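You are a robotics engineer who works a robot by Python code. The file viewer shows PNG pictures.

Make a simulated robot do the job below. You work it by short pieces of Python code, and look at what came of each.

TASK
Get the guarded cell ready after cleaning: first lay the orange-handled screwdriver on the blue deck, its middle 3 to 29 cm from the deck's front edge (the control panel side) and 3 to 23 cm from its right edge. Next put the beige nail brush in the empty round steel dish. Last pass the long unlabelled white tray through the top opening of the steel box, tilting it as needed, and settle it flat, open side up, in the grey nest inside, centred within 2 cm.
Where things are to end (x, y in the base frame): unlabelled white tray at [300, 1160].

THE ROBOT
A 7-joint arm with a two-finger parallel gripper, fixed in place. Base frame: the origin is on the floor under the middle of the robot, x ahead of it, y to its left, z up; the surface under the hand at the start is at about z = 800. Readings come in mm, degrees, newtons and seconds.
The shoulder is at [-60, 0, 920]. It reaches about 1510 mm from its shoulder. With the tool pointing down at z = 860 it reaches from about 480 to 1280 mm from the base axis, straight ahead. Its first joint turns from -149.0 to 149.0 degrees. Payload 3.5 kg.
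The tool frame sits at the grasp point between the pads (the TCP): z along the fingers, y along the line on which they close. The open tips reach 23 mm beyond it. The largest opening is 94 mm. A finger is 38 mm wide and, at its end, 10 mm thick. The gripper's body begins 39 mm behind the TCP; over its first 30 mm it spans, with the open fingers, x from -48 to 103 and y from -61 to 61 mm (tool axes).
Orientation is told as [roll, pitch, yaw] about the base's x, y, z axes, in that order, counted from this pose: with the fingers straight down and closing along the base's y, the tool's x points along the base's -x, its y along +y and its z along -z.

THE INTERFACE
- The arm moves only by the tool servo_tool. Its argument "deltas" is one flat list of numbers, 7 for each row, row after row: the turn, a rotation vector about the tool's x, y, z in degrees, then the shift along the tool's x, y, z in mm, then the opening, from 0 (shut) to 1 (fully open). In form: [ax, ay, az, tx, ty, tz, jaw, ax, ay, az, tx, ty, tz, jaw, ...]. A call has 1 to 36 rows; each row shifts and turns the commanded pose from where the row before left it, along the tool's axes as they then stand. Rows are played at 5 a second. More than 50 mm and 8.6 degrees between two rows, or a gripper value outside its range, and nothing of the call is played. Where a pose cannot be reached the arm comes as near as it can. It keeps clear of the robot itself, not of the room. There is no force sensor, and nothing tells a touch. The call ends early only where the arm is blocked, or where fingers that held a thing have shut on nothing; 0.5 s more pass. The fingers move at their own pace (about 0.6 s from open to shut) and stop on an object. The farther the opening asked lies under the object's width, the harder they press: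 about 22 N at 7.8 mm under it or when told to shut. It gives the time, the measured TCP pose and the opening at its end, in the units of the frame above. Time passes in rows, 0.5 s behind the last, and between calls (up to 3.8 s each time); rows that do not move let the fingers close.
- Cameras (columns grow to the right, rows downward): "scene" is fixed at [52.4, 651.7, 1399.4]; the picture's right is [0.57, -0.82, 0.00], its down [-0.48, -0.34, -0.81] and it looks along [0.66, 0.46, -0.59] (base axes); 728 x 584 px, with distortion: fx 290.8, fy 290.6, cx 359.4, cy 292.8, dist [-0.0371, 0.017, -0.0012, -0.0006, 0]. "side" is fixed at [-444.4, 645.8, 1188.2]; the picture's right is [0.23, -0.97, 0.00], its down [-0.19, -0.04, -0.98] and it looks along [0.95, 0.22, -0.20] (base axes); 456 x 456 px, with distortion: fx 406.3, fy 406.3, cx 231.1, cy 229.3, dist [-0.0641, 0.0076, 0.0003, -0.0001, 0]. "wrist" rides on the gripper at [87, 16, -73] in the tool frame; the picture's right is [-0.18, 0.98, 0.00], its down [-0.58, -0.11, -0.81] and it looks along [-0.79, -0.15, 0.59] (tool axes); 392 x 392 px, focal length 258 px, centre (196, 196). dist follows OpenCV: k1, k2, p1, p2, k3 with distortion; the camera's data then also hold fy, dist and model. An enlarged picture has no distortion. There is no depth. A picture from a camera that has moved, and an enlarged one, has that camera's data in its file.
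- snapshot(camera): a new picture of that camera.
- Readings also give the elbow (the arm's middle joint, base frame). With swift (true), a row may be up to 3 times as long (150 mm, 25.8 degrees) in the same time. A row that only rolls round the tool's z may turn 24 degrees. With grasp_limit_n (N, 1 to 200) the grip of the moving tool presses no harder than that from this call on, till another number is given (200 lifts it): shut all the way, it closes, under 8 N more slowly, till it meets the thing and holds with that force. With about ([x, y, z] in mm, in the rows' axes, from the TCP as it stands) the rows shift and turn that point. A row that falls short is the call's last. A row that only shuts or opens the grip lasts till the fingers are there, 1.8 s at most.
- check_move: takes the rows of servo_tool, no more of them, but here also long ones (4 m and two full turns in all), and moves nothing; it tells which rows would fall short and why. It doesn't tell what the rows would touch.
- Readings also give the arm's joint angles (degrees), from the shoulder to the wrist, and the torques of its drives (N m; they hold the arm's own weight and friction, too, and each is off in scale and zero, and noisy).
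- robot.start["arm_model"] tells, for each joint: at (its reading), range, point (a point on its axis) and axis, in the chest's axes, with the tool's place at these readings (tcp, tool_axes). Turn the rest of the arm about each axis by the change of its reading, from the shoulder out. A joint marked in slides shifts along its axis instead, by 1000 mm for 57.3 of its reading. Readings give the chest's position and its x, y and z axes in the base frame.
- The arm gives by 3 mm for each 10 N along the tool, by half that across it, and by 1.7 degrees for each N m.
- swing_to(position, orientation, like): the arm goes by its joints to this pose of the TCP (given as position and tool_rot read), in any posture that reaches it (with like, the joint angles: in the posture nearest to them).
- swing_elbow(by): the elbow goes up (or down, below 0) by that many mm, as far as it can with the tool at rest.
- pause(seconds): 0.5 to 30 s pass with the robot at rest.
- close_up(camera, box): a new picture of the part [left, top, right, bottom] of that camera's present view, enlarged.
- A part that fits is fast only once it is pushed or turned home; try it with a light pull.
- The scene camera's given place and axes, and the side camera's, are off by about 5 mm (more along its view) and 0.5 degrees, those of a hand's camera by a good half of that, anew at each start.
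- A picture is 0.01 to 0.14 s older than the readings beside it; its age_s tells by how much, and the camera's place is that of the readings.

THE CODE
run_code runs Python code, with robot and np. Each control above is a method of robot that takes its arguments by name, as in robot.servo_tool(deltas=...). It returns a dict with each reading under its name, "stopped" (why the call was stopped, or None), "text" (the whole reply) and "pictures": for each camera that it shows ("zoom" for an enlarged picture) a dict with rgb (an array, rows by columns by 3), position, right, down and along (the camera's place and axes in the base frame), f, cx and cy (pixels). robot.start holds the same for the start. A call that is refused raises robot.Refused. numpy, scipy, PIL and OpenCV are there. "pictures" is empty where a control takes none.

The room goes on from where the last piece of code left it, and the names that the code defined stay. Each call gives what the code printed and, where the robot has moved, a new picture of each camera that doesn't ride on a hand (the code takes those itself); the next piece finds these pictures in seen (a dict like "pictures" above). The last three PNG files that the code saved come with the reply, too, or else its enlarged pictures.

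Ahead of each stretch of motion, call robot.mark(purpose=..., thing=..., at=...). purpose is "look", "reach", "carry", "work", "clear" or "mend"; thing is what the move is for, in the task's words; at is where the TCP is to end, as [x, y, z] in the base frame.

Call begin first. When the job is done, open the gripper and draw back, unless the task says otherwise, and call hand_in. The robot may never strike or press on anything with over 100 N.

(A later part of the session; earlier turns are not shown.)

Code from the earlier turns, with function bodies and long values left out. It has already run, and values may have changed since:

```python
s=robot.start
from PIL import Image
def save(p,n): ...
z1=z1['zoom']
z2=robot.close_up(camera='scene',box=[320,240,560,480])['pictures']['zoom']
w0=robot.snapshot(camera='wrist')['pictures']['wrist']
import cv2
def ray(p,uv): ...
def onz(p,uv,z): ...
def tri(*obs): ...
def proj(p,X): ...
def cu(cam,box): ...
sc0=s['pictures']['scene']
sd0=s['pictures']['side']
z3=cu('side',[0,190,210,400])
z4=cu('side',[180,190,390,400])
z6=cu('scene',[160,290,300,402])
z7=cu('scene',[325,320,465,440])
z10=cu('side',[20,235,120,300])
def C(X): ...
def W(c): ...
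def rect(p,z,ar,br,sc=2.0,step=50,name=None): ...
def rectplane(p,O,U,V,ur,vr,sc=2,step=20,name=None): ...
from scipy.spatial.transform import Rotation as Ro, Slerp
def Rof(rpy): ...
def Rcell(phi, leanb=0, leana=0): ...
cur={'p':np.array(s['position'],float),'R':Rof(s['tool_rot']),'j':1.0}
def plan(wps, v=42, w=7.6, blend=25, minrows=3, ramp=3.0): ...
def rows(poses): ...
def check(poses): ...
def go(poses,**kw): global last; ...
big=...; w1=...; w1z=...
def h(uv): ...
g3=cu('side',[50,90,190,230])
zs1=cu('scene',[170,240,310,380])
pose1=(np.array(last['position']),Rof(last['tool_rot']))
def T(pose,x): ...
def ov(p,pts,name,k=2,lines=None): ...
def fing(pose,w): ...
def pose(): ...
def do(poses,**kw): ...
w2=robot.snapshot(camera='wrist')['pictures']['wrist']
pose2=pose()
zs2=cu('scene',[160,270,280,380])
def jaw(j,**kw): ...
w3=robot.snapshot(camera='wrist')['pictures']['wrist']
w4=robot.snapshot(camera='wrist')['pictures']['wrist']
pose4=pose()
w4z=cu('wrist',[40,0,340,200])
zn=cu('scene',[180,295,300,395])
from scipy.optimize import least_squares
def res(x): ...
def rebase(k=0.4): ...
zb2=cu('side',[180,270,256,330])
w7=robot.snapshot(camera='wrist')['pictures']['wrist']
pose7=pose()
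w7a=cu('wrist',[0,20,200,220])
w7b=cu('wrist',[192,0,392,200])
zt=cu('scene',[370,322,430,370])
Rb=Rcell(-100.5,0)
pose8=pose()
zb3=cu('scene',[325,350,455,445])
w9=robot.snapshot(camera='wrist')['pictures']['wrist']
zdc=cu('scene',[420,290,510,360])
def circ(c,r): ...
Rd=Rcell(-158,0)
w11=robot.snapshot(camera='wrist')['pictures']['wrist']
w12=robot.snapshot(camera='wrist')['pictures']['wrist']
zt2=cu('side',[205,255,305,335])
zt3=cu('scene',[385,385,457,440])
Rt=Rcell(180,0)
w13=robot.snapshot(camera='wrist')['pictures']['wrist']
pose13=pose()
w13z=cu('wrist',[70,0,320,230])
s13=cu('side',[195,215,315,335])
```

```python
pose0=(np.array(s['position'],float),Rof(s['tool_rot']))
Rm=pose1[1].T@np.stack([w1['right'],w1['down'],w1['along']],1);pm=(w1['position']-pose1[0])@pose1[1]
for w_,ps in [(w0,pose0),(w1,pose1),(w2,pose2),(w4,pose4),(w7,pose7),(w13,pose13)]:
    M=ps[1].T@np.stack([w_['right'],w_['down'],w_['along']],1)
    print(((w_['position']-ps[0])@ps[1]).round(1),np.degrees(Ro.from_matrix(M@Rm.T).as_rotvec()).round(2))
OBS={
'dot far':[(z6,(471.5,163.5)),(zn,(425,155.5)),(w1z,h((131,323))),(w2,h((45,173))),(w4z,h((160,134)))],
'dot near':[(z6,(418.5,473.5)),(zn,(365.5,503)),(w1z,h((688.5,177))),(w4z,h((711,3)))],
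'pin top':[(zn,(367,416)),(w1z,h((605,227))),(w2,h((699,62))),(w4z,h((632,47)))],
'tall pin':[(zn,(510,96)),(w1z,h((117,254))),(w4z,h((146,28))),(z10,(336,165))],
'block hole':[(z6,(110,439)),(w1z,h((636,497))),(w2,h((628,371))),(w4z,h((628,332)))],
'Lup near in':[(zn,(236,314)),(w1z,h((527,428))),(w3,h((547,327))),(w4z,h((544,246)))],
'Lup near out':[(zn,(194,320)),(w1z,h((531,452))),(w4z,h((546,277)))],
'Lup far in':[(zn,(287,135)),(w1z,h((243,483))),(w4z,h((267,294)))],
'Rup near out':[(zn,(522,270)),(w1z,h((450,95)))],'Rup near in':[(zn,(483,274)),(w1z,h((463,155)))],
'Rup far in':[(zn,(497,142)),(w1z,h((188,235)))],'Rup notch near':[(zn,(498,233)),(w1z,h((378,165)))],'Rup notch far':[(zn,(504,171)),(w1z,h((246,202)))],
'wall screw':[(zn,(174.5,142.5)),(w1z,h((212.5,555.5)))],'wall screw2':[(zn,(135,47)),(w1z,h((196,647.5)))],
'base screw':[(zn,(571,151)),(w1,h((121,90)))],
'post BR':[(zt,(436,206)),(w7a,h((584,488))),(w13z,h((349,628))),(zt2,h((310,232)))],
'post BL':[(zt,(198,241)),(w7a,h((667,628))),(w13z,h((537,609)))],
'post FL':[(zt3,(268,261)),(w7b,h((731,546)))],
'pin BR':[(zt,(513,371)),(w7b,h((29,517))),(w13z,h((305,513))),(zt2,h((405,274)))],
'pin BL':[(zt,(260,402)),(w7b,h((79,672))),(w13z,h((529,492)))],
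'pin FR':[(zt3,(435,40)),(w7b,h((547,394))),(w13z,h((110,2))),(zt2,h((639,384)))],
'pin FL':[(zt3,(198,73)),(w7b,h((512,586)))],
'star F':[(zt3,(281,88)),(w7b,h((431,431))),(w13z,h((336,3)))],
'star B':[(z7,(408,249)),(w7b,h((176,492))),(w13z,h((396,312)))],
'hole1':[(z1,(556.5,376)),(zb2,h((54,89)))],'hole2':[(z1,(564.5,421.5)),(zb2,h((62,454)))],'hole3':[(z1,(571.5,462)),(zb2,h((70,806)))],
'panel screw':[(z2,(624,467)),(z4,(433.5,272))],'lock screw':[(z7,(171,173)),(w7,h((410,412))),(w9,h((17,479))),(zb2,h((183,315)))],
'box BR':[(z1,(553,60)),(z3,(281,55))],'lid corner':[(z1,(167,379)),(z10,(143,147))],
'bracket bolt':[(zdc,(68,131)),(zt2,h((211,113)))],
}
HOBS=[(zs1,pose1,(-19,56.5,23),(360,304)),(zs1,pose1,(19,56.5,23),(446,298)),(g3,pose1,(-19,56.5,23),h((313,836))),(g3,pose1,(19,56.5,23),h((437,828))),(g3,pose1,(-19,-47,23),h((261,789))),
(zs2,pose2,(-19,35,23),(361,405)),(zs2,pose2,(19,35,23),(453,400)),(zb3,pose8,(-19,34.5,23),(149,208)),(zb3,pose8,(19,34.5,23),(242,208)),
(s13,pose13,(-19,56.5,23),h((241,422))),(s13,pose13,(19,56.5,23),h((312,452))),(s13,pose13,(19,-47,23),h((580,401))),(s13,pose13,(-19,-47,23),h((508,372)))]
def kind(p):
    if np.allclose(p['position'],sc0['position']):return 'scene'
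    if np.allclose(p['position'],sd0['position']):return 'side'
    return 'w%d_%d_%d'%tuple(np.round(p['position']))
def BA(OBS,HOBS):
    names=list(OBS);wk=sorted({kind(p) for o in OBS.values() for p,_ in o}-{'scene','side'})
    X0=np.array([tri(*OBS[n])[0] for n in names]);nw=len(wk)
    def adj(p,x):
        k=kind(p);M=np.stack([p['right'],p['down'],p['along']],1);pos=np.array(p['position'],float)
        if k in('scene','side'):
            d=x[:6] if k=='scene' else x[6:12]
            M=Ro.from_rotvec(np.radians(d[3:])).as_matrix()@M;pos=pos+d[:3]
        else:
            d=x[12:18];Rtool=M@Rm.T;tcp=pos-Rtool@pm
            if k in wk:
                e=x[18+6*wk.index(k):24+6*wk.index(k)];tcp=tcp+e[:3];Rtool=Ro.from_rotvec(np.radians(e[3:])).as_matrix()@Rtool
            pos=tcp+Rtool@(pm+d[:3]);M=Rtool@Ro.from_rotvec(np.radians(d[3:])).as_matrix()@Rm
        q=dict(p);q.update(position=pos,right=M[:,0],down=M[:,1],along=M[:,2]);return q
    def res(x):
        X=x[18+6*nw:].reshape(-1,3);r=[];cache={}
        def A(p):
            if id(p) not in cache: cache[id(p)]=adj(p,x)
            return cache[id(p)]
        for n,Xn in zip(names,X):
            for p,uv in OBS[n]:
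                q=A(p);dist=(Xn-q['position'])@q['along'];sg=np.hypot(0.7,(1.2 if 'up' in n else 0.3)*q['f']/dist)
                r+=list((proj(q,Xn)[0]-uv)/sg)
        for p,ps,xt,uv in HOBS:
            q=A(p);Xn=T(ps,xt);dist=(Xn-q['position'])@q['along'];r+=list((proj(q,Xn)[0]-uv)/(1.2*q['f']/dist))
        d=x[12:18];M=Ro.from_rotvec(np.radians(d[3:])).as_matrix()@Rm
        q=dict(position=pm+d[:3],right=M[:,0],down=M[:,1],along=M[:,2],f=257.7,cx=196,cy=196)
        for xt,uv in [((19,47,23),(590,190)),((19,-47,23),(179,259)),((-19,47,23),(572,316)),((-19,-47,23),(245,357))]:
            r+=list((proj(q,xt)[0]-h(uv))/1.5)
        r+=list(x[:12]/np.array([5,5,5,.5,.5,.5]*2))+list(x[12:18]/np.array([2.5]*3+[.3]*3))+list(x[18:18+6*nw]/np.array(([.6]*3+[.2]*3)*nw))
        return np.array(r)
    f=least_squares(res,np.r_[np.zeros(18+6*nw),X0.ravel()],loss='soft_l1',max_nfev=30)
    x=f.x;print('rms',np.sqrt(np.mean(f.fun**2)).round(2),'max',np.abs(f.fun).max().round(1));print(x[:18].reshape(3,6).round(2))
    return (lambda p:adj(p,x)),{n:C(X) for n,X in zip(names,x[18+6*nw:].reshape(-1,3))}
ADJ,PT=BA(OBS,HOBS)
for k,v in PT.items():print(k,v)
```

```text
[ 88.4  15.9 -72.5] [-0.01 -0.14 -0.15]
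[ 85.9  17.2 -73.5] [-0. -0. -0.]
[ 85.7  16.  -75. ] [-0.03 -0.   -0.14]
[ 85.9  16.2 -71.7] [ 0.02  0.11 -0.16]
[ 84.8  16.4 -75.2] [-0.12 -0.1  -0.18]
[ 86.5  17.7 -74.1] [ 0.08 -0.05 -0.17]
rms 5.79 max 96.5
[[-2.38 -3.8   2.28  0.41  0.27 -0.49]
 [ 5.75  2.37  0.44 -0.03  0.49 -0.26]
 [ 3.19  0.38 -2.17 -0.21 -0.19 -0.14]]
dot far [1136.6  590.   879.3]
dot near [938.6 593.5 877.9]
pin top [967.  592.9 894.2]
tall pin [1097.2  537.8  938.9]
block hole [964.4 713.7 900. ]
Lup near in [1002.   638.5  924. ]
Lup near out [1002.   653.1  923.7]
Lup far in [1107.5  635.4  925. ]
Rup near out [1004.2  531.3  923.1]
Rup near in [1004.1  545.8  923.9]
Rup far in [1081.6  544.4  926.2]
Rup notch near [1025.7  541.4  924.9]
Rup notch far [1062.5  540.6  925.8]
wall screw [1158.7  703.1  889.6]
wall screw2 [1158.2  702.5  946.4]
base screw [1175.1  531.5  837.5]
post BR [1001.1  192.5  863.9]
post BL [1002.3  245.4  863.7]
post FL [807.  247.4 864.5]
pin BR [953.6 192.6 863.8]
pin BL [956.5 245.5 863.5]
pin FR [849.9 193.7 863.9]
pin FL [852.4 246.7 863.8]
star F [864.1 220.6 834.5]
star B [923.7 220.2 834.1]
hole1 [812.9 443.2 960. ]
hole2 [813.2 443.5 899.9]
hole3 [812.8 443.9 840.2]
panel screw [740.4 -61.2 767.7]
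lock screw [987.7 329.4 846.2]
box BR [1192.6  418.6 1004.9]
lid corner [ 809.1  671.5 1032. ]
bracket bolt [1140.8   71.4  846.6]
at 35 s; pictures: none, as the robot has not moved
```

```python
OBS.pop('bracket bolt')
ADJ,PT=BA(OBS,HOBS)
for k,v in PT.items():print(k,v,tri(*[(ADJ(p),uv) for p,uv in OBS[k]])[1])
for z in (870,872,874):
    print(z,'w13 rim R',[C(onz(ADJ(w13z),h(q),z))[:2] for q in [(4,0),(145,330),(295,635)]],'L',[C(onz(ADJ(w13z),h(q),z))[:2] for q in [(610,0),(599,330),(586,625)]])
    print('   scene L',[C(onz(ADJ(zt3),q,z))[:2] for q in [(119,0),(205,235)]],'R',[C(onz(ADJ(zt3),q,z))[:2] for q in [(487,0),(574,185)]],'front',C(onz(ADJ(zt3),(400,284),z))[:2],'back',C(onz(ADJ(zt),(240,168),z))[:2])
    print('   w7 R',[C(onz(ADJ(w7b),h(q),z))[:2] for q in [(0,497),(400,398),(760,309)]],'L',[C(onz(ADJ(w7b),h(q),z))[:2] for q in [(0,742),(420,665),(720,609)]])
for z in (828,831,834):
    print(z,'flange R w7',[C(onz(ADJ(w7b),h(q),z))[:2] for q in [(0,364),(400,255),(690,177)]],'L scene',[C(onz(ADJ(zt3),q,z))[:2] for q in [(55,15),(168,345)]],'R scene',C(onz(ADJ(zt3),(570,312),z))[:2],'L side',[C(onz(ADJ(zt2),h(q),z))[:2] for q in [(100,385),(520,636)]])
print('bottom front',C(onz(ADJ(zt3),(370,462),800)),C(onz(ADJ(zt2),h((690,725)),800)))
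print('stops',[C(onz(ADJ(zn),q,PT['dot far'][2]))[:2] for q in [(375,135),(484,122)]],[C(onz(ADJ(w1z),h(q),PT['dot near'][2]))[:2] for q in [(738,80),(731,240)]])
```

```text
rms 0.52 max 4.1
[[-2.78 -4.02  1.89  0.44  0.24 -0.51]
 [ 6.23  0.61  1.01 -0.04  0.52 -0.14]
 [ 3.21  0.38 -2.23 -0.21 -0.17 -0.14]]
dot far [1136.6  589.9  879.3] [0.4, 0.5, 0.5, 0.1, 0.6]
dot near [938.6 593.5 877.8] [0.1, 0.1, 0.2, 0.2]
pin top [967.  592.9 894.1] [0.4, 0.1, 0.1, 0.2]
tall pin [1097.4  537.9  938.7] [0.4, 0.4, 0.6, 0.2]
block hole [964.5 713.6 900. ] [0.8, 0.3, 0.3, 0.7]
Lup near in [1002.1  638.4  924. ] [0.5, 1.6, 1.1, 0.7]
Lup near out [1002.   653.1  923.7] [0.6, 0.6, 0.6]
Lup far in [1107.6  635.3  925.1] [0.3, 0.8, 1.0]
Rup near out [1004.2  531.3  923. ] [0.3, 0.3]
Rup near in [1004.2  545.8  923.8] [0.0, 0.0]
Rup far in [1081.7  544.4  926.2] [0.4, 0.4]
Rup notch near [1025.8  541.4  924.8] [0.2, 0.2]
Rup notch far [1062.6  540.6  925.7] [0.2, 0.2]
wall screw [1158.7  703.   889.8] [1.6, 1.6]
wall screw2 [1158.2  702.3  946.5] [0.1, 0.1]
base screw [1175.2  531.4  837.6] [0.3, 0.3]
post BR [1001.1  192.5  863.9] [0.4, 0.2, 0.1, 0.5]
post BL [1002.3  245.4  863.7] [0.2, 0.1, 0.2]
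post FL [806.9 247.5 864.5] [0.0, 0.0]
pin BR [953.5 192.6 863.8] [0.1, 0.3, 0.4, 0.2]
pin BL [956.4 245.4 863.5] [0.2, 0.0, 0.2]
pin FR [849.8 193.7 863.9] [0.3, 0.2, 0.3, 0.2]
pin FL [852.3 246.7 863.7] [0.1, 0.1]
star F [864.  220.6 834.4] [0.1, 0.2, 0.2]
star B [923.6 220.2 834. ] [0.2, 0.2, 0.3]
hole1 [812.5 443.1 960.2] [0.1, 0.1]
hole2 [812.8 443.3 900. ] [0.1, 0.1]
hole3 [812.6 443.7 840.4] [0.1, 0.1]
panel screw [740.  -60.4 768.4] [0.2, 0.2]
lock screw [987.8 329.4 846.1] [0.2, 0.3, 0.2, 0.1]
box BR [1193.5  418.6 1004.6] [0.9, 0.9]
lid corner [ 808.7  671.3 1032.1] [0.1, 0.1]
870 w13 rim R [array([845.8, 182. ]), array([895.4, 179.2]), array([993.2, 179. ])] L [array([860.1, 260. ]), array([910.3, 259.6]), array([1003.4,  258.1])]
   scene L [array([869.4, 259.5]), array([811.8, 259.6])] R [array([852.7, 181.2]), array([806.9, 182. ])] front [793.5 225.2] back [1015.5  232.4]
   w7 R [array([956.4, 180.9]), array([878. , 181.7]), array([818.5, 182.3])] L [array([982.5, 259.4]), array([873.9, 261.2]), array([807.9, 261.9])]
872 w13 rim R [array([845.4, 182.9]), array([894.2, 180.1]), array([990.4, 180. ])] L [array([859.5, 259.6]), array([908.9, 259.3]), array([1000.4,  257.8])]
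   scene L [array([868., 260.]), array([810.6, 260.2])] R [array([851.4, 182.1]), array([805.7, 182.9])] front [792.4 226. ] back [1013.5  233.1]
   w7 R [array([955.9, 179.3]), array([878.4, 180.2]), array([819.6, 180.8])] L [array([981.6, 257. ]), array([874.4, 258.7]), array([809.2, 259.4])]
874 w13 rim R [array([845. , 183.8]), array([893. , 181.1]), array([987.7, 180.9])] L [array([858.8, 259.3]), array([907.4, 258.9]), array([997.5, 257.4])]
   scene L [array([866.6, 260.6]), array([809.5, 260.8])] R [array([850.1, 183. ]), array([804.6, 183.8])] front [791.3 226.7] back [1011.6  233.8]
   w7 R [array([955.4, 177.8]), array([878.8, 178.6]), array([820.7, 179.2])] L [array([980.8, 254.5]), array([874.8, 256.2]), array([810.4, 256.9])]
828 flange R w7 [array([955.7, 177.5]), array([869. , 179.1]), array([815. , 180.3])] L scene [array([897.7, 263.1]), array([813.7, 263.4])] R scene [803.2 177.5] L side [array([1008.4,  258.5]), array([807.1, 263.6])]
831 flange R w7 [array([955.1, 175.7]), array([869.6, 177.3]), array([816.4, 178.4])] L scene [array([895.6, 263.9]), array([812.1, 264.2])] R scene [801.6 178.7] L side [array([1001.4,  262.7]), array([801.7, 267.8])]
834 flange R w7 [array([954.4, 173.9]), array([870.2, 175.5]), array([817.8, 176.6])] L scene [array([893.5, 264.7]), array([810.4, 265. ])] R scene [800.  179.9] L side [array([994.3, 266.9]), array([796.4, 271.9])]
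bottom front [794.7 222.3 800. ] [793.4 222.1 800. ]
stops [array([1157.2,  615.3]), array([1155.9,  564.7])] [array([924.5, 568.8]), array([924.4, 619.2])]
at 35 s; pictures: none, as the robot has not moved
```

```python
Rt=Rcell(179.4,0)
do(plan([((907,220,876),Rt,1)],v=16,ramp=2.5))
w14=robot.snapshot(camera='wrist')['pictures']['wrist'];pose14=pose()
if not last['stopped']:
    jaw(0.0);pose15=pose()
w15=robot.snapshot(camera='wrist')['pictures']['wrist'];big(w15,'a.png')
w15z=cu('wrist',[70,0,320,230])
s15=cu('side',[195,225,315,345]);big(s15,'b.png')
```

```text
6 rows: every row is in reach
t 36.8 stopped None cell [906.7 219.6 877. ] err [-0.3 -0.4  1. ] roterr [0.2 0.1 0.3] w 93.6 
 j [-56.4, 97.7, 13.8, 11.0, 0.3, -97.9, 10.8] tq [-1.78, 36.13, 3.79, 6.97, 0.03, 0.25, 0.09]
t 37.9 stopped None cell [906.5 219.8 876.8] err [-0.4  0.   0.1] roterr [ 0.  -0.1 -0.1] w 81.9 
 j [-56.5, 97.7, 13.8, 11.0, 0.1, -97.6, 11.2] tq [-3.05, 35.06, 4.42, 7.5, -0.12, 0.22, 0.11]
at 38 s; pictures: scene, side, a.png, b.png
```

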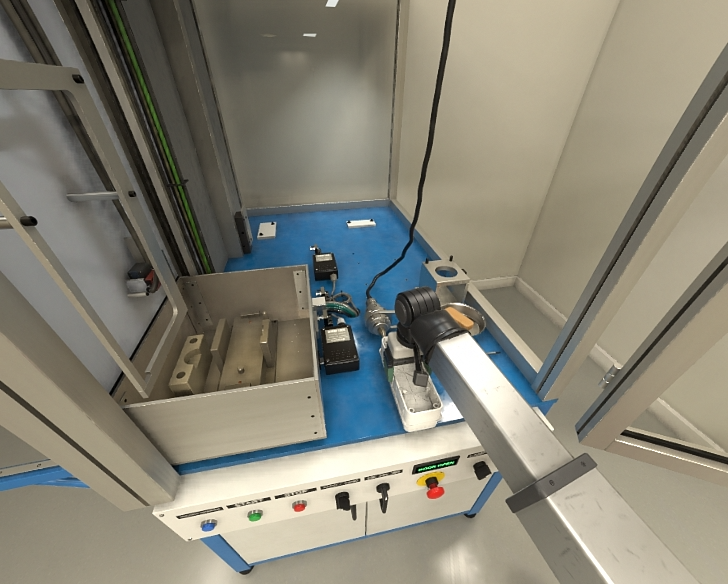

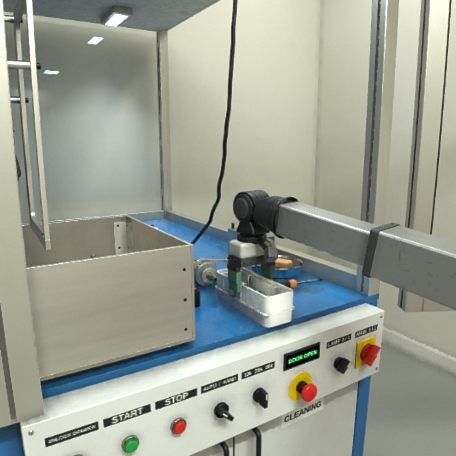

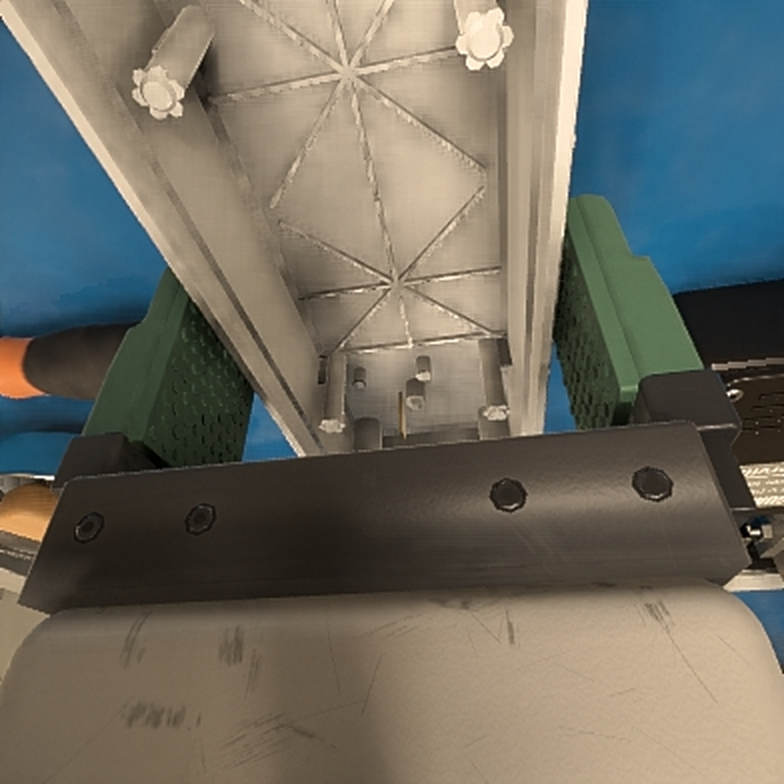

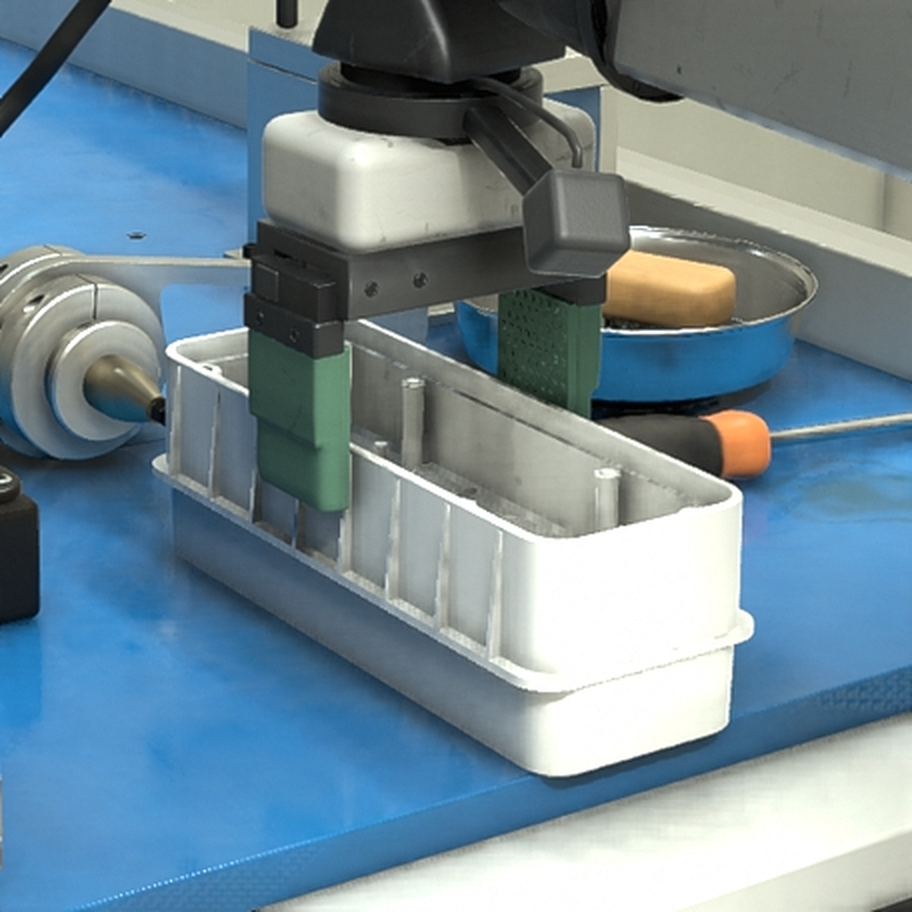

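```python
OBS['wall screw']=[(zn,(174.5,142.5)),(w1z,h((174.5,537))),(w4z,h((197,363)))]
OBS['wall screw2']=[(zn,(135,47)),(w1z,h((154,630))),(w4z,h((178,446)))]
OBS['wall screw3']=[(zn,(127,164)),(w1z,h((212.5,555.5)))]
OBS['wall screw4']=[(zn,(84.5,69)),(w1z,h((196,647.5)))]
ADJ,PT=BA(OBS,HOBS)
for k,v in PT.items():
    if k.split()[0] in('dot','Lup','Rup','wall','tall','star') or k=='pin top':print(k,v,tri(*[(ADJ(p),uv) for p,uv in OBS[k]])[1])
print('box top',[C(onz(ADJ(z1),uv,1006)) for uv in [(577,329),(553,60),(400,78),(248,92),(300,372)]])
for la in (0,-3,-6,-9):
    ps=plan([((907,220,915),Rt,0),((975,310,1108),Rcell(179.3,0,la),0),((1020,530,1110),Rcell(179.2,0,la*.7),0),((1030,591,1050),Rcell(179.1,0,0),0)],v=32,blend=25,ramp=4)
    print(la,end=' ');check(ps)
```

```text
rms 0.46 max 1.7
[[-2.35 -2.1   3.31  0.23  0.3  -0.52]
 [ 6.04  1.43  1.99 -0.12  0.55 -0.17]
 [ 3.48  0.78 -2.15 -0.08 -0.24 -0.11]]
dot far [1138.1  590.6  877.4] [0.2, 0.3, 0.3, 0.3, 0.4]
dot near [938.8 593.7 877.2] [0.1, 0.1, 0.2, 0.2]
pin top [967.1 593.  893.7] [0.4, 0.2, 0.1, 0.3]
tall pin [1097.8  537.9  938.3] [0.7, 0.3, 0.7, 0.4]
Lup near in [1002.1  638.6  923.7] [0.7, 1.7, 1.0, 0.5]
Lup near out [1002.2  653.4  923.2] [0.3, 0.6, 0.6]
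Lup far in [1108.3  635.9  924.1] [0.3, 1.0, 0.8]
Rup near out [1004.4  531.4  922.5] [0.2, 0.2]
Rup near in [1004.3  545.9  923.3] [0.0, 0.0]
Rup far in [1082.4  544.7  925.1] [0.3, 0.3]
Rup notch near [1026.   541.5  924.2] [0.2, 0.2]
Rup notch far [1063.1  540.8  924.8] [0.2, 0.2]
wall screw [1192.8  717.9  861.4] [0.3, 0.2, 0.4]
wall screw2 [1193.   717.7  920.9] [0.4, 0.1, 0.5]
star F [864.  220.5 834.6] [0.1, 0.1, 0.2]
star B [923.7 220.1 834.2] [0.2, 0.2, 0.3]
wall screw3 [1180.8  737.1  861.5] [0.2, 0.2]
wall screw4 [1181.   737.1  920.6] [0.0, 0.0]
box top [array([ 815.2,  424. , 1006. ]), array([1189. ,  418.2, 1006. ]), array([1185.8,  583.2, 1006. ]), array([1190.9,  737.6, 1006. ]), array([ 818.6,  605.7, 1006. ])]
0 22 rows: every row is in reach
-3 22 rows: every row is in reach
-6 22 rows: every row is in reach
-9 22 rows: every row is in reach
at 38 s; pictures: scene, side
```

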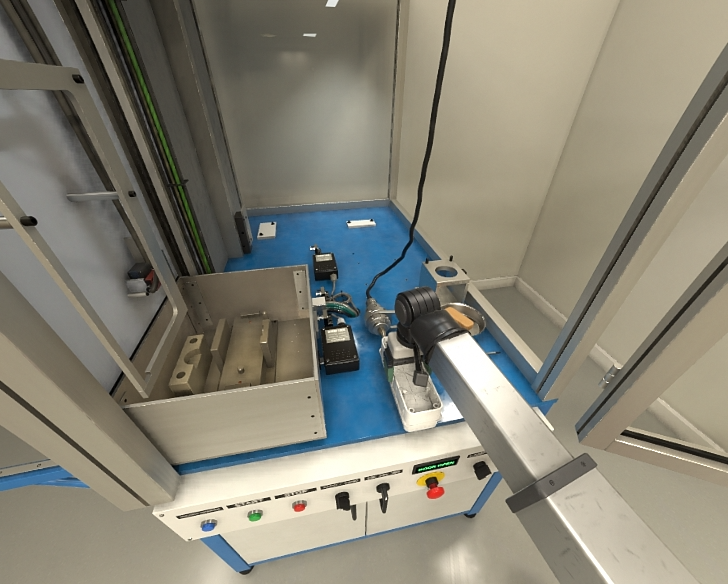

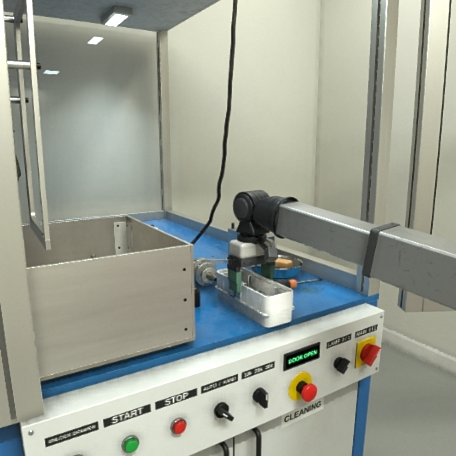

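```python
robot.mark(purpose='carry',thing='unlabelled white tray',at=W([1042,592,954]).tolist())
do(plan([((906.5,220,945),Rt,0),((965,310,1104),Rcell(179.3,0,-2),0)],v=30,blend=22,ramp=3.5))
w16=robot.snapshot(camera='wrist')['pictures']['wrist'];pose16=pose();big(w16,'a.png')
s16=cu('side',[140,120,280,260]);big(s16,'b.png')
```

```text
13 rows: every row is in reach
t 41.2 stopped None cell [ 965.2  309.9 1103.4] err [ 0.2 -0.1 -0.6] roterr [-0.2  0.2 -0. ] w 81.9 
 j [-60.9, 109.1, 17.2, 14.6, -0.7, -107.3, 15.4] tq [-2.59, 41.32, 13.09, 13.25, 0.01, 0.31, 0.16]
at 41 s; pictures: scene, side, a.png, b.png
```

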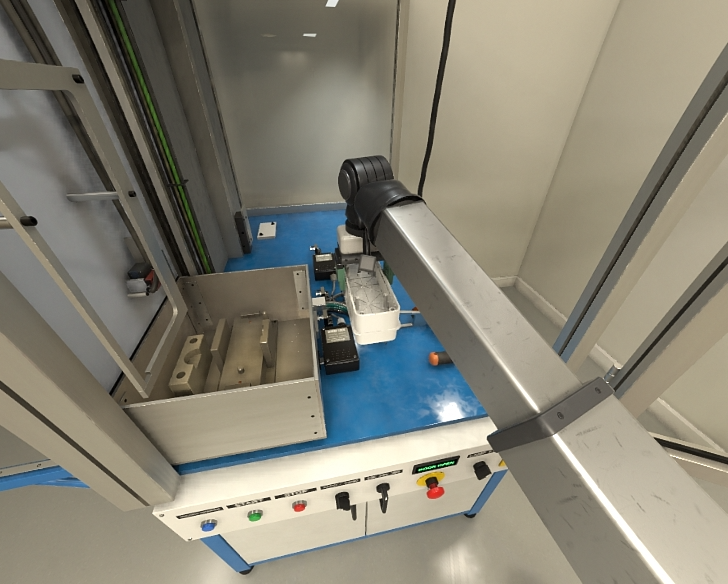

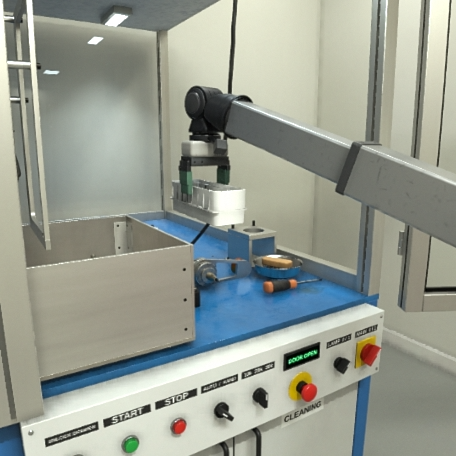

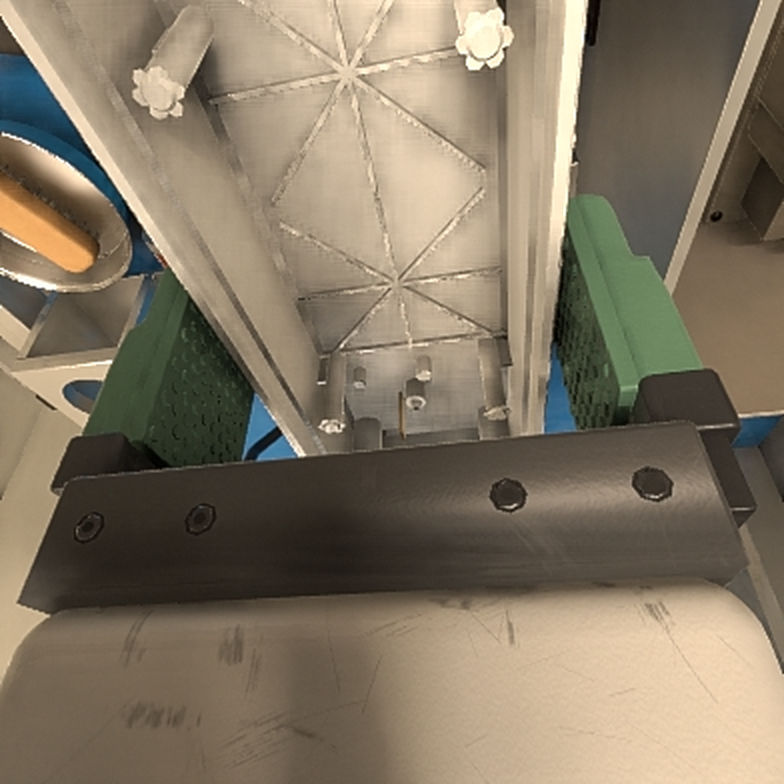

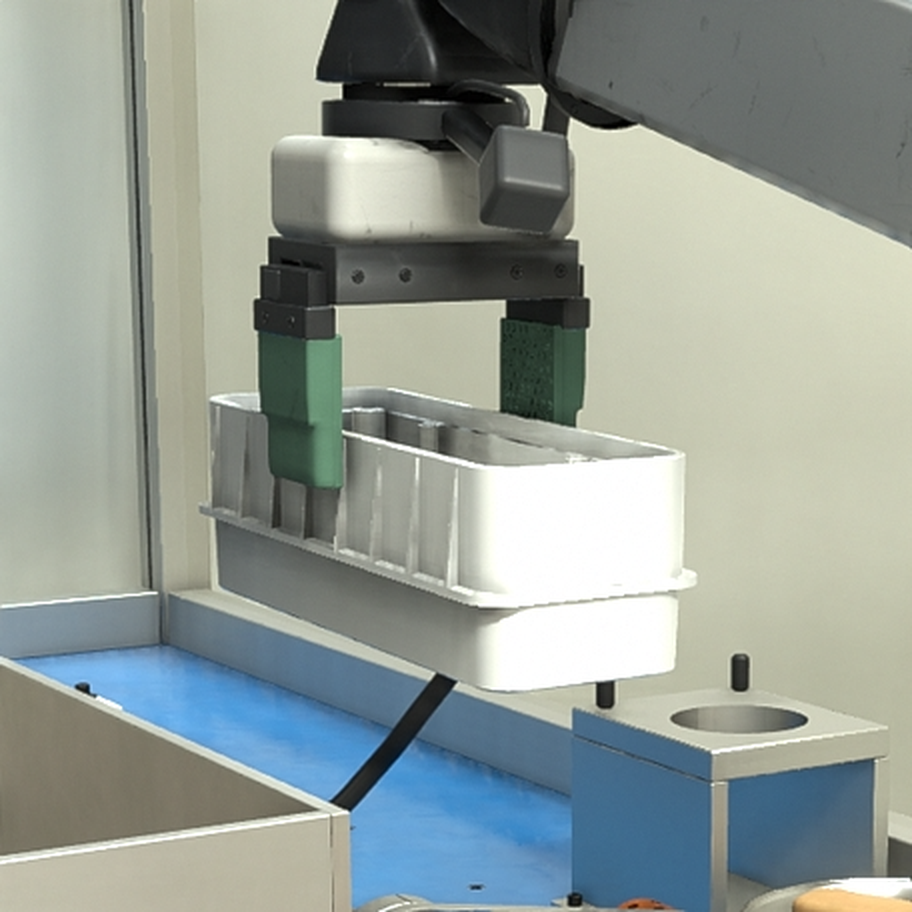

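```python
Rn=Rcell(179.2,0)
do(plan([((1022,515,1110),Rn,0),((1042,591.5,1058),Rn,0),((1042,591.5,1014),Rn,0)],v=30,blend=18,ramp=4.5))
w17=robot.snapshot(camera='wrist')['pictures']['wrist'];pose17=pose()
def boxl(a0,a1,b0,b1,z,sk=-0.014): return W([(a,b+sk*(a-1040),z) for a,b in[(a0,b0),(a1,b0),(a1,b1),(a0,b1),(a0,b0)]])
NL=[boxl(1002,1108,637.5,653,924),boxl(1004,1082,530.5,545.5,924)]
ov(ADJ(w17),None,'a.png',2,NL)
c17=cu('scene',[175,270,305,400]);save(c17,'b.png')
s17=cu('side',[20,110,190,280]);big(s17,'c.png')
```

```text
17 rows: every row is in reach
t 44.8 stopped None cell [1042.4  592.3 1014.8] err [0.4 0.8 0.8] roterr [ 0.2 -0.4  0. ] w 81.9 
 j [-72.8, 102.5, 21.3, 18.9, 0.1, -102.1, 27.6] tq [-2.33, 48.85, 7.95, 10.24, 0.06, 0.21, 0.18]
at 45 s; pictures: scene, side, a.png, b.png, c.png
```

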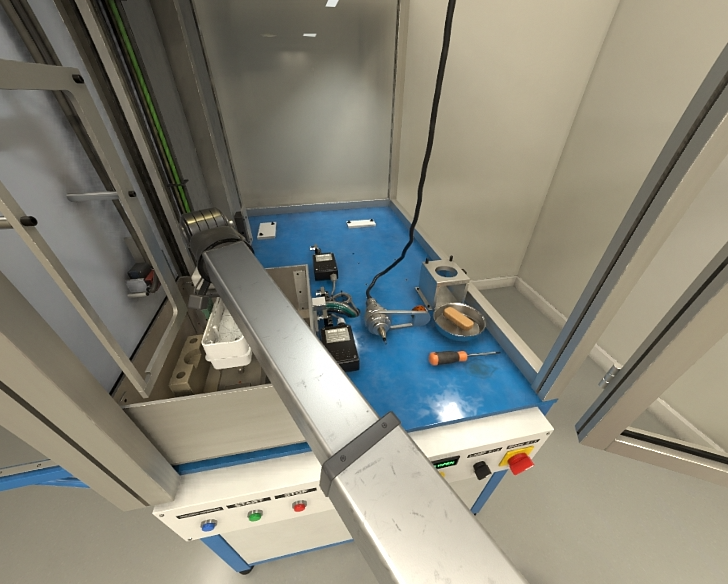

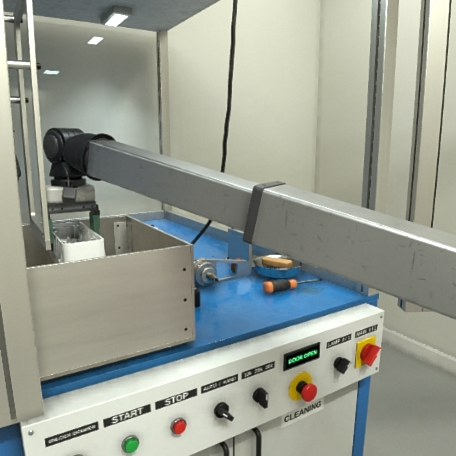

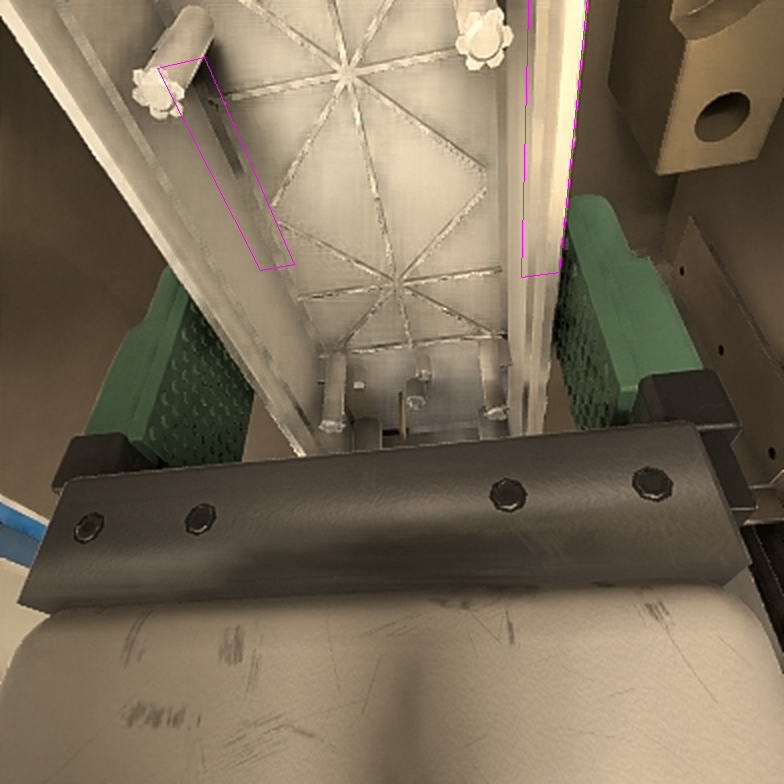

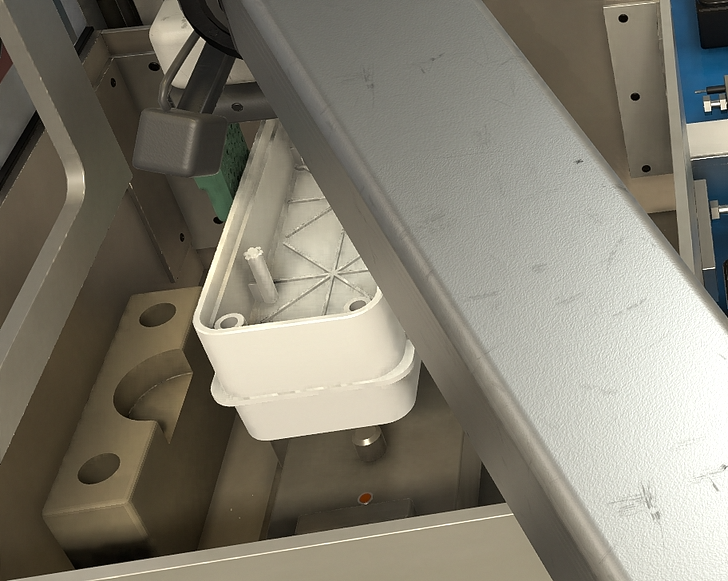

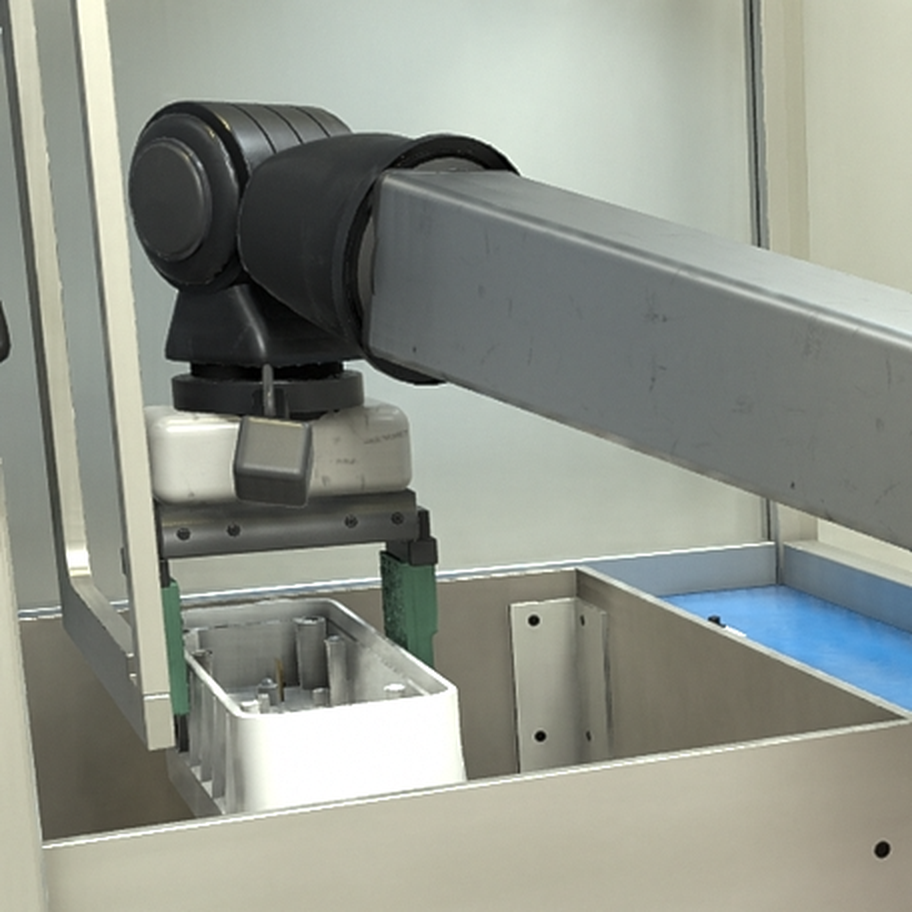

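```python
OBS['block hole far']=[(zn,(95.5,265)),(w17,h((722,117))),(c17,(157,315))]
OBS['wall screw3'].append((w17,h((682,271))));OBS['wall screw4'].append((w17,h((721,350))))
OBS['T star F']=[(w17,h((348,73))),(c17,(331,273))]
OBS['T pin FL']=[(w17,h((484,39))),(c17,(253,253)),(s17,h((251,703)))]
OBS['T pin FR']=[(w17,h((158,93))),(s17,h((394,687)))]
OBS['T pin BR']=[(w17,h((332,426))),(s17,h((333,638)))]
OBS['T pin BL']=[(w17,h((496,413))),(s17,h((201,653)))]
OBS['BR screw1']=[(c17,(623.5,18.5)),(s17,h((534,621)))];OBS['BR screw2']=[(c17,(635,97)),(s17,h((540.5,736)))]
ADJ,PT=BA(OBS,HOBS)
for k,v in PT.items():
    if k.split()[0] in('dot','Lup','Rup','wall','tall','star','pin','T','block','BR'):print(k,v,tri(*[(ADJ(p),uv) for p,uv in OBS[k]])[1])
zu=PT['Lup near in'][2]
i1=rect(ADJ(zn),zu,(980,1130),(510,670),3.5,10);i2=rect(ADJ(w1z),zu,(980,1130),(510,670),3.5,10)
Image.fromarray(np.hstack([np.array(i1),np.array(i2)])).save('a.png')
```

```text
rms 0.44 max 1.9
[[-2.46 -1.88  3.28  0.21  0.29 -0.52]
 [ 5.94  1.53  1.73 -0.1   0.54 -0.18]
 [ 3.46  0.66 -2.19 -0.12 -0.24 -0.14]]
dot far [1137.9  590.5  877.5] [0.2, 0.3, 0.3, 0.3, 0.4]
dot near [938.7 593.6 877.3] [0.1, 0.1, 0.2, 0.2]
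pin top [967.  593.  893.7] [0.4, 0.2, 0.1, 0.3]
tall pin [1097.7  537.9  938.4] [0.7, 0.3, 0.7, 0.4]
block hole [964.5 713.8 899.5] [0.4, 0.2, 0.2, 0.5]
Lup near in [1002.   638.6  923.6] [0.7, 1.7, 1.0, 0.5]
Lup near out [1002.1  653.3  923.2] [0.3, 0.6, 0.6]
Lup far in [1108.1  635.8  924. ] [0.3, 1.0, 0.8]
Rup near out [1004.3  531.4  922.5] [0.2, 0.2]
Rup near in [1004.2  545.9  923.3] [0.0, 0.0]
Rup far in [1082.3  544.7  925. ] [0.3, 0.3]
Rup notch near [1025.9  541.6  924.1] [0.2, 0.2]
Rup notch far [1063.   540.9  924.7] [0.2, 0.2]
wall screw [1192.4  717.7  861.5] [0.3, 0.2, 0.4]
wall screw2 [1192.7  717.5  920.9] [0.4, 0.1, 0.5]
pin BR [953.5 192.6 864. ] [0.1, 0.2, 0.4, 0.2]
pin BL [956.4 245.5 863.6] [0.2, 0.0, 0.3]
pin FR [849.8 193.7 864.2] [0.2, 0.2, 0.3, 0.2]
pin FL [852.4 246.7 864. ] [0.2, 0.2]
star F [864.  220.5 834.7] [0.1, 0.1, 0.2]
star B [923.6 220.1 834.2] [0.2, 0.2, 0.3]
wall screw3 [1180.4  736.9  861.6] [0.2, 0.2, 0.1]
wall screw4 [1180.7  737.   920.6] [0.1, 0.0, 0.1]
block hole far [1066.5  711.5  901. ] [0.1, 0.2, 0.2]
T star F [996.9 593.3 974.1] [0.0, 0.0]
T pin FL [ 985.3  618.7 1002.4] [0.3, 0.1, 0.3]
T pin FR [ 982.7  566.7 1002.2] [0.0, 0.0]
T pin BR [1084.   565.8 1003.6] [0.1, 0.1]
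T pin BL [1089.6  617.2 1002.1] [0.2, 0.2]
BR screw1 [1188.5  447.2  980. ] [0.1, 0.1]
BR screw2 [1187.6  447.6  921.1] [0.1, 0.1]
at 45 s; pictures: a.png
```

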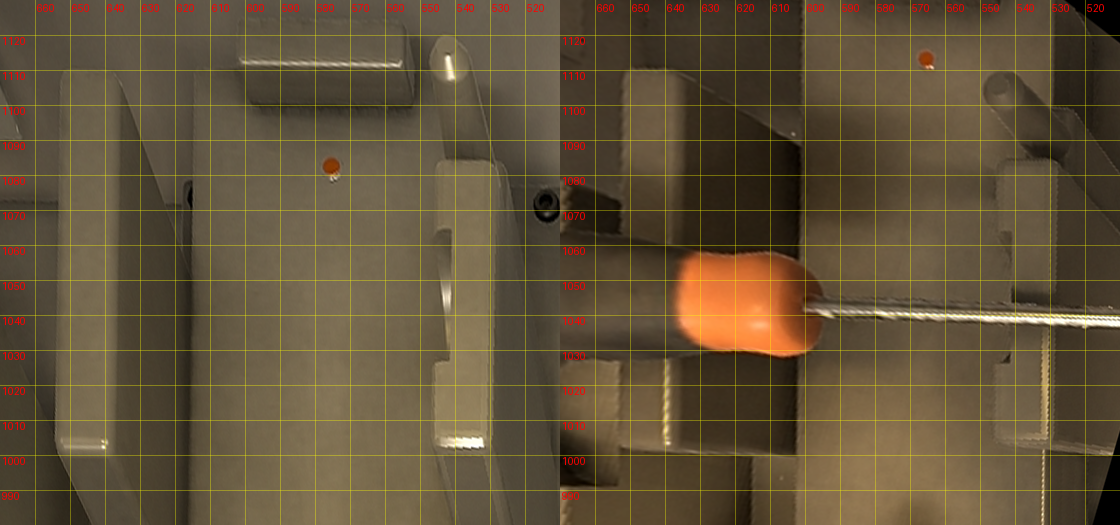

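```python
c=C(cur['p']);print(c)
do(plan([(c+[2.5,0,-20],cur['R'],0),(c+[2.5,0,-50],cur['R'],0)],v=9,blend=4,ramp=3))
w18=robot.snapshot(camera='wrist')['pictures']['wrist'];pose18=pose()
ov(ADJ(w18),None,'a.png',2,NL)
c18=cu('scene',[175,280,305,400]);save(c18,'b.png')
```

```text
[1042.3  592.  1014.6]
9 rows: every row is in reach
t 47.1 stopped None cell [1044.2  591.9  966.9] err [-0.6 -0.1  2.3] roterr [ 0.1  0.1 -0.2] w 80.5 
 j [-72.7, 100.3, 21.1, 18.7, 0.2, -100.1, 27.7] tq [-3.88, 42.38, 6.58, 8.67, 0.17, 0.33, 0.12]
at 47 s; pictures: scene, side, a.png, b.png
```

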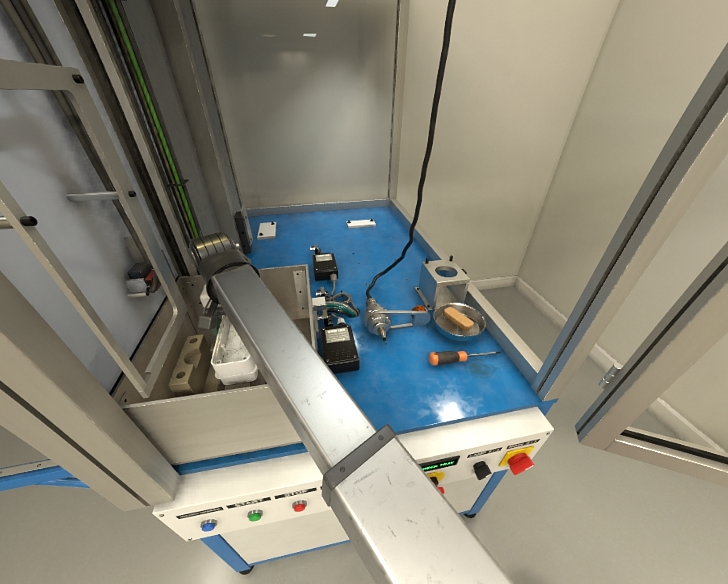

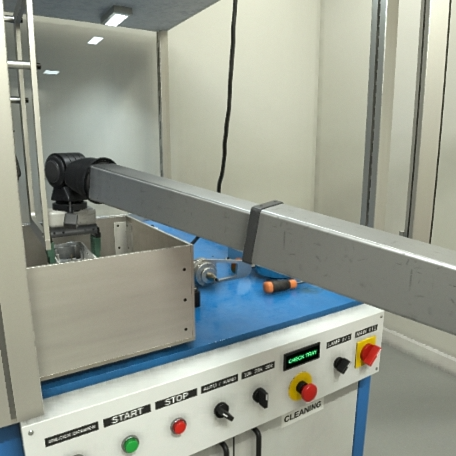

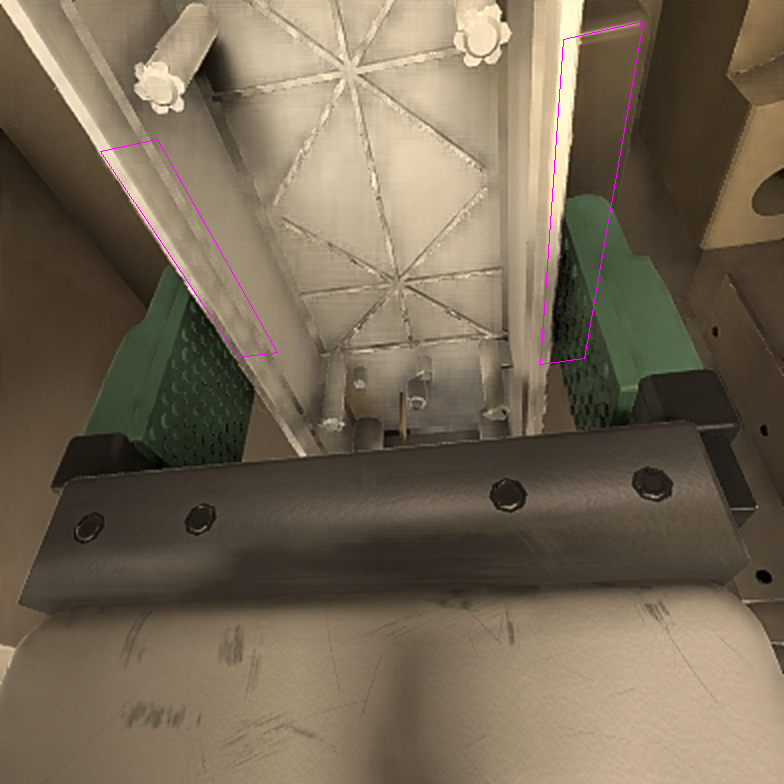

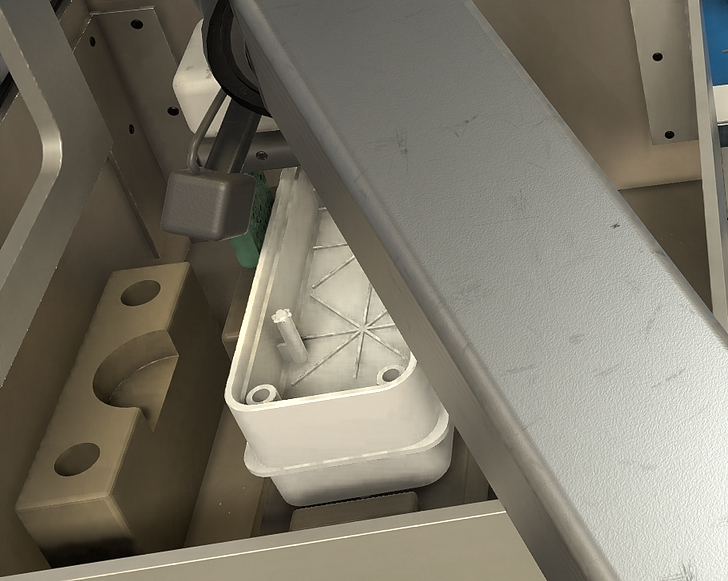

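```python
disp=cu('side',[270,335,340,385])
c18b=cu('scene',[200,345,275,400]);save(c18b,'b.png')
# in-hand motion by feature tracking
g0=cv2.cvtColor(w17['rgb'],cv2.COLOR_RGB2GRAY);g1_=cv2.cvtColor(w18['rgb'],cv2.COLOR_RGB2GRAY)
nm=['pin FR','pin FL','star F','star B','pin BR','pin BL']
uv0=np.float32([h(q) for q in [(158,93),(484,39),(348,73),(396,283),(332,426),(496,413)]])
def hp(g):
    g=g.astype(np.float32);d=g-cv2.GaussianBlur(g,(0,0),4);return np.clip(128+3*d,0,255).astype(np.uint8)
def track(wa,wb,uv):
    a=hp(cv2.cvtColor(wa['rgb'],cv2.COLOR_RGB2GRAY));b=hp(cv2.cvtColor(wb['rgb'],cv2.COLOR_RGB2GRAY))
    return cv2.calcOpticalFlowPyrLK(a,b,uv.reshape(-1,1,2),None,winSize=(19,19),maxLevel=2)[0].reshape(-1,2)
uv1=track(w17,w18,uv0);print((uv1-uv0).round(2))
Mod={n:PT[n]-np.array([904,220.2,800]) for n in nm+['post FL','post BL','post BR']}
def fit(obs,x0=(1040,592,900)):
    def res(x):
        R=Ro.from_rotvec(np.radians(x[3:])).as_matrix()
        return np.concatenate([proj(p,W(R@Mod[n]+x[:3]))[0]-uv for p,n,uv in obs])
    f=least_squares(res,list(x0)+[0,0,0]);return f.x.round(2),np.sqrt(np.mean(f.fun**2)).round(2)
print('before',fit([(ADJ(w17),n,u) for n,u in zip(nm,uv0)]))
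print('after, same cam',fit([(ADJ(w17),n,u) for n,u in zip(nm,uv1)]))
print('after',fit([(ADJ(w18),n,u) for n,u in zip(nm,uv1)]))
for k,o in {'near stop R top':((zn,(425,506)),(w1z,h((750,101)))),'near stop L top':((zn,(279,526)),(w1z,h((741,255)))),'far stop R front top':((zn,(482,104)),(w1z,h((43,289))),(w4z,h((72,88))))}.items():
    X,e=tri(*[(ADJ(p),uv) for p,uv in o]);print(k,C(X),e)
save(disp,'a.png')
Image.fromarray(np.stack([hp(g0),hp(g1_),hp(g1_)],2)).resize((784,784),Image.LANCZOS).save('c.png')
```

```text
[[ 0.63 -2.88]
 [-1.26 -1.71]
 [ 0.75 -0.75]
 [ 0.51 -0.15]
 [ 0.18 -0.77]
 [-0.03  0.04]]
before (array([ 1.03825e+03,  5.92310e+02,  9.37390e+02,  5.00000e-02,
       -7.00000e-01, -2.90000e-01]), np.float64(0.27))
after, same cam (array([ 1.0390e+03,  5.9309e+02,  9.3660e+02,  9.0000e-01, -1.4600e+00,
       -1.7000e-01]), np.float64(0.33))
after (array([ 1.04014e+03,  5.93630e+02,  8.88800e+02,  9.90000e-01,
       -1.16000e+00, -3.30000e-01]), np.float64(0.33))
near stop R top [923.8 569.2 888.6] [1.0, 1.0]
near stop L top [924.2 618.5 889.5] [0.6, 0.6]
far stop R front top [1151.1  562.4  893. ] [0.1, 0.3, 0.3]
at 47 s; pictures: b.png, a.png, c.png
```

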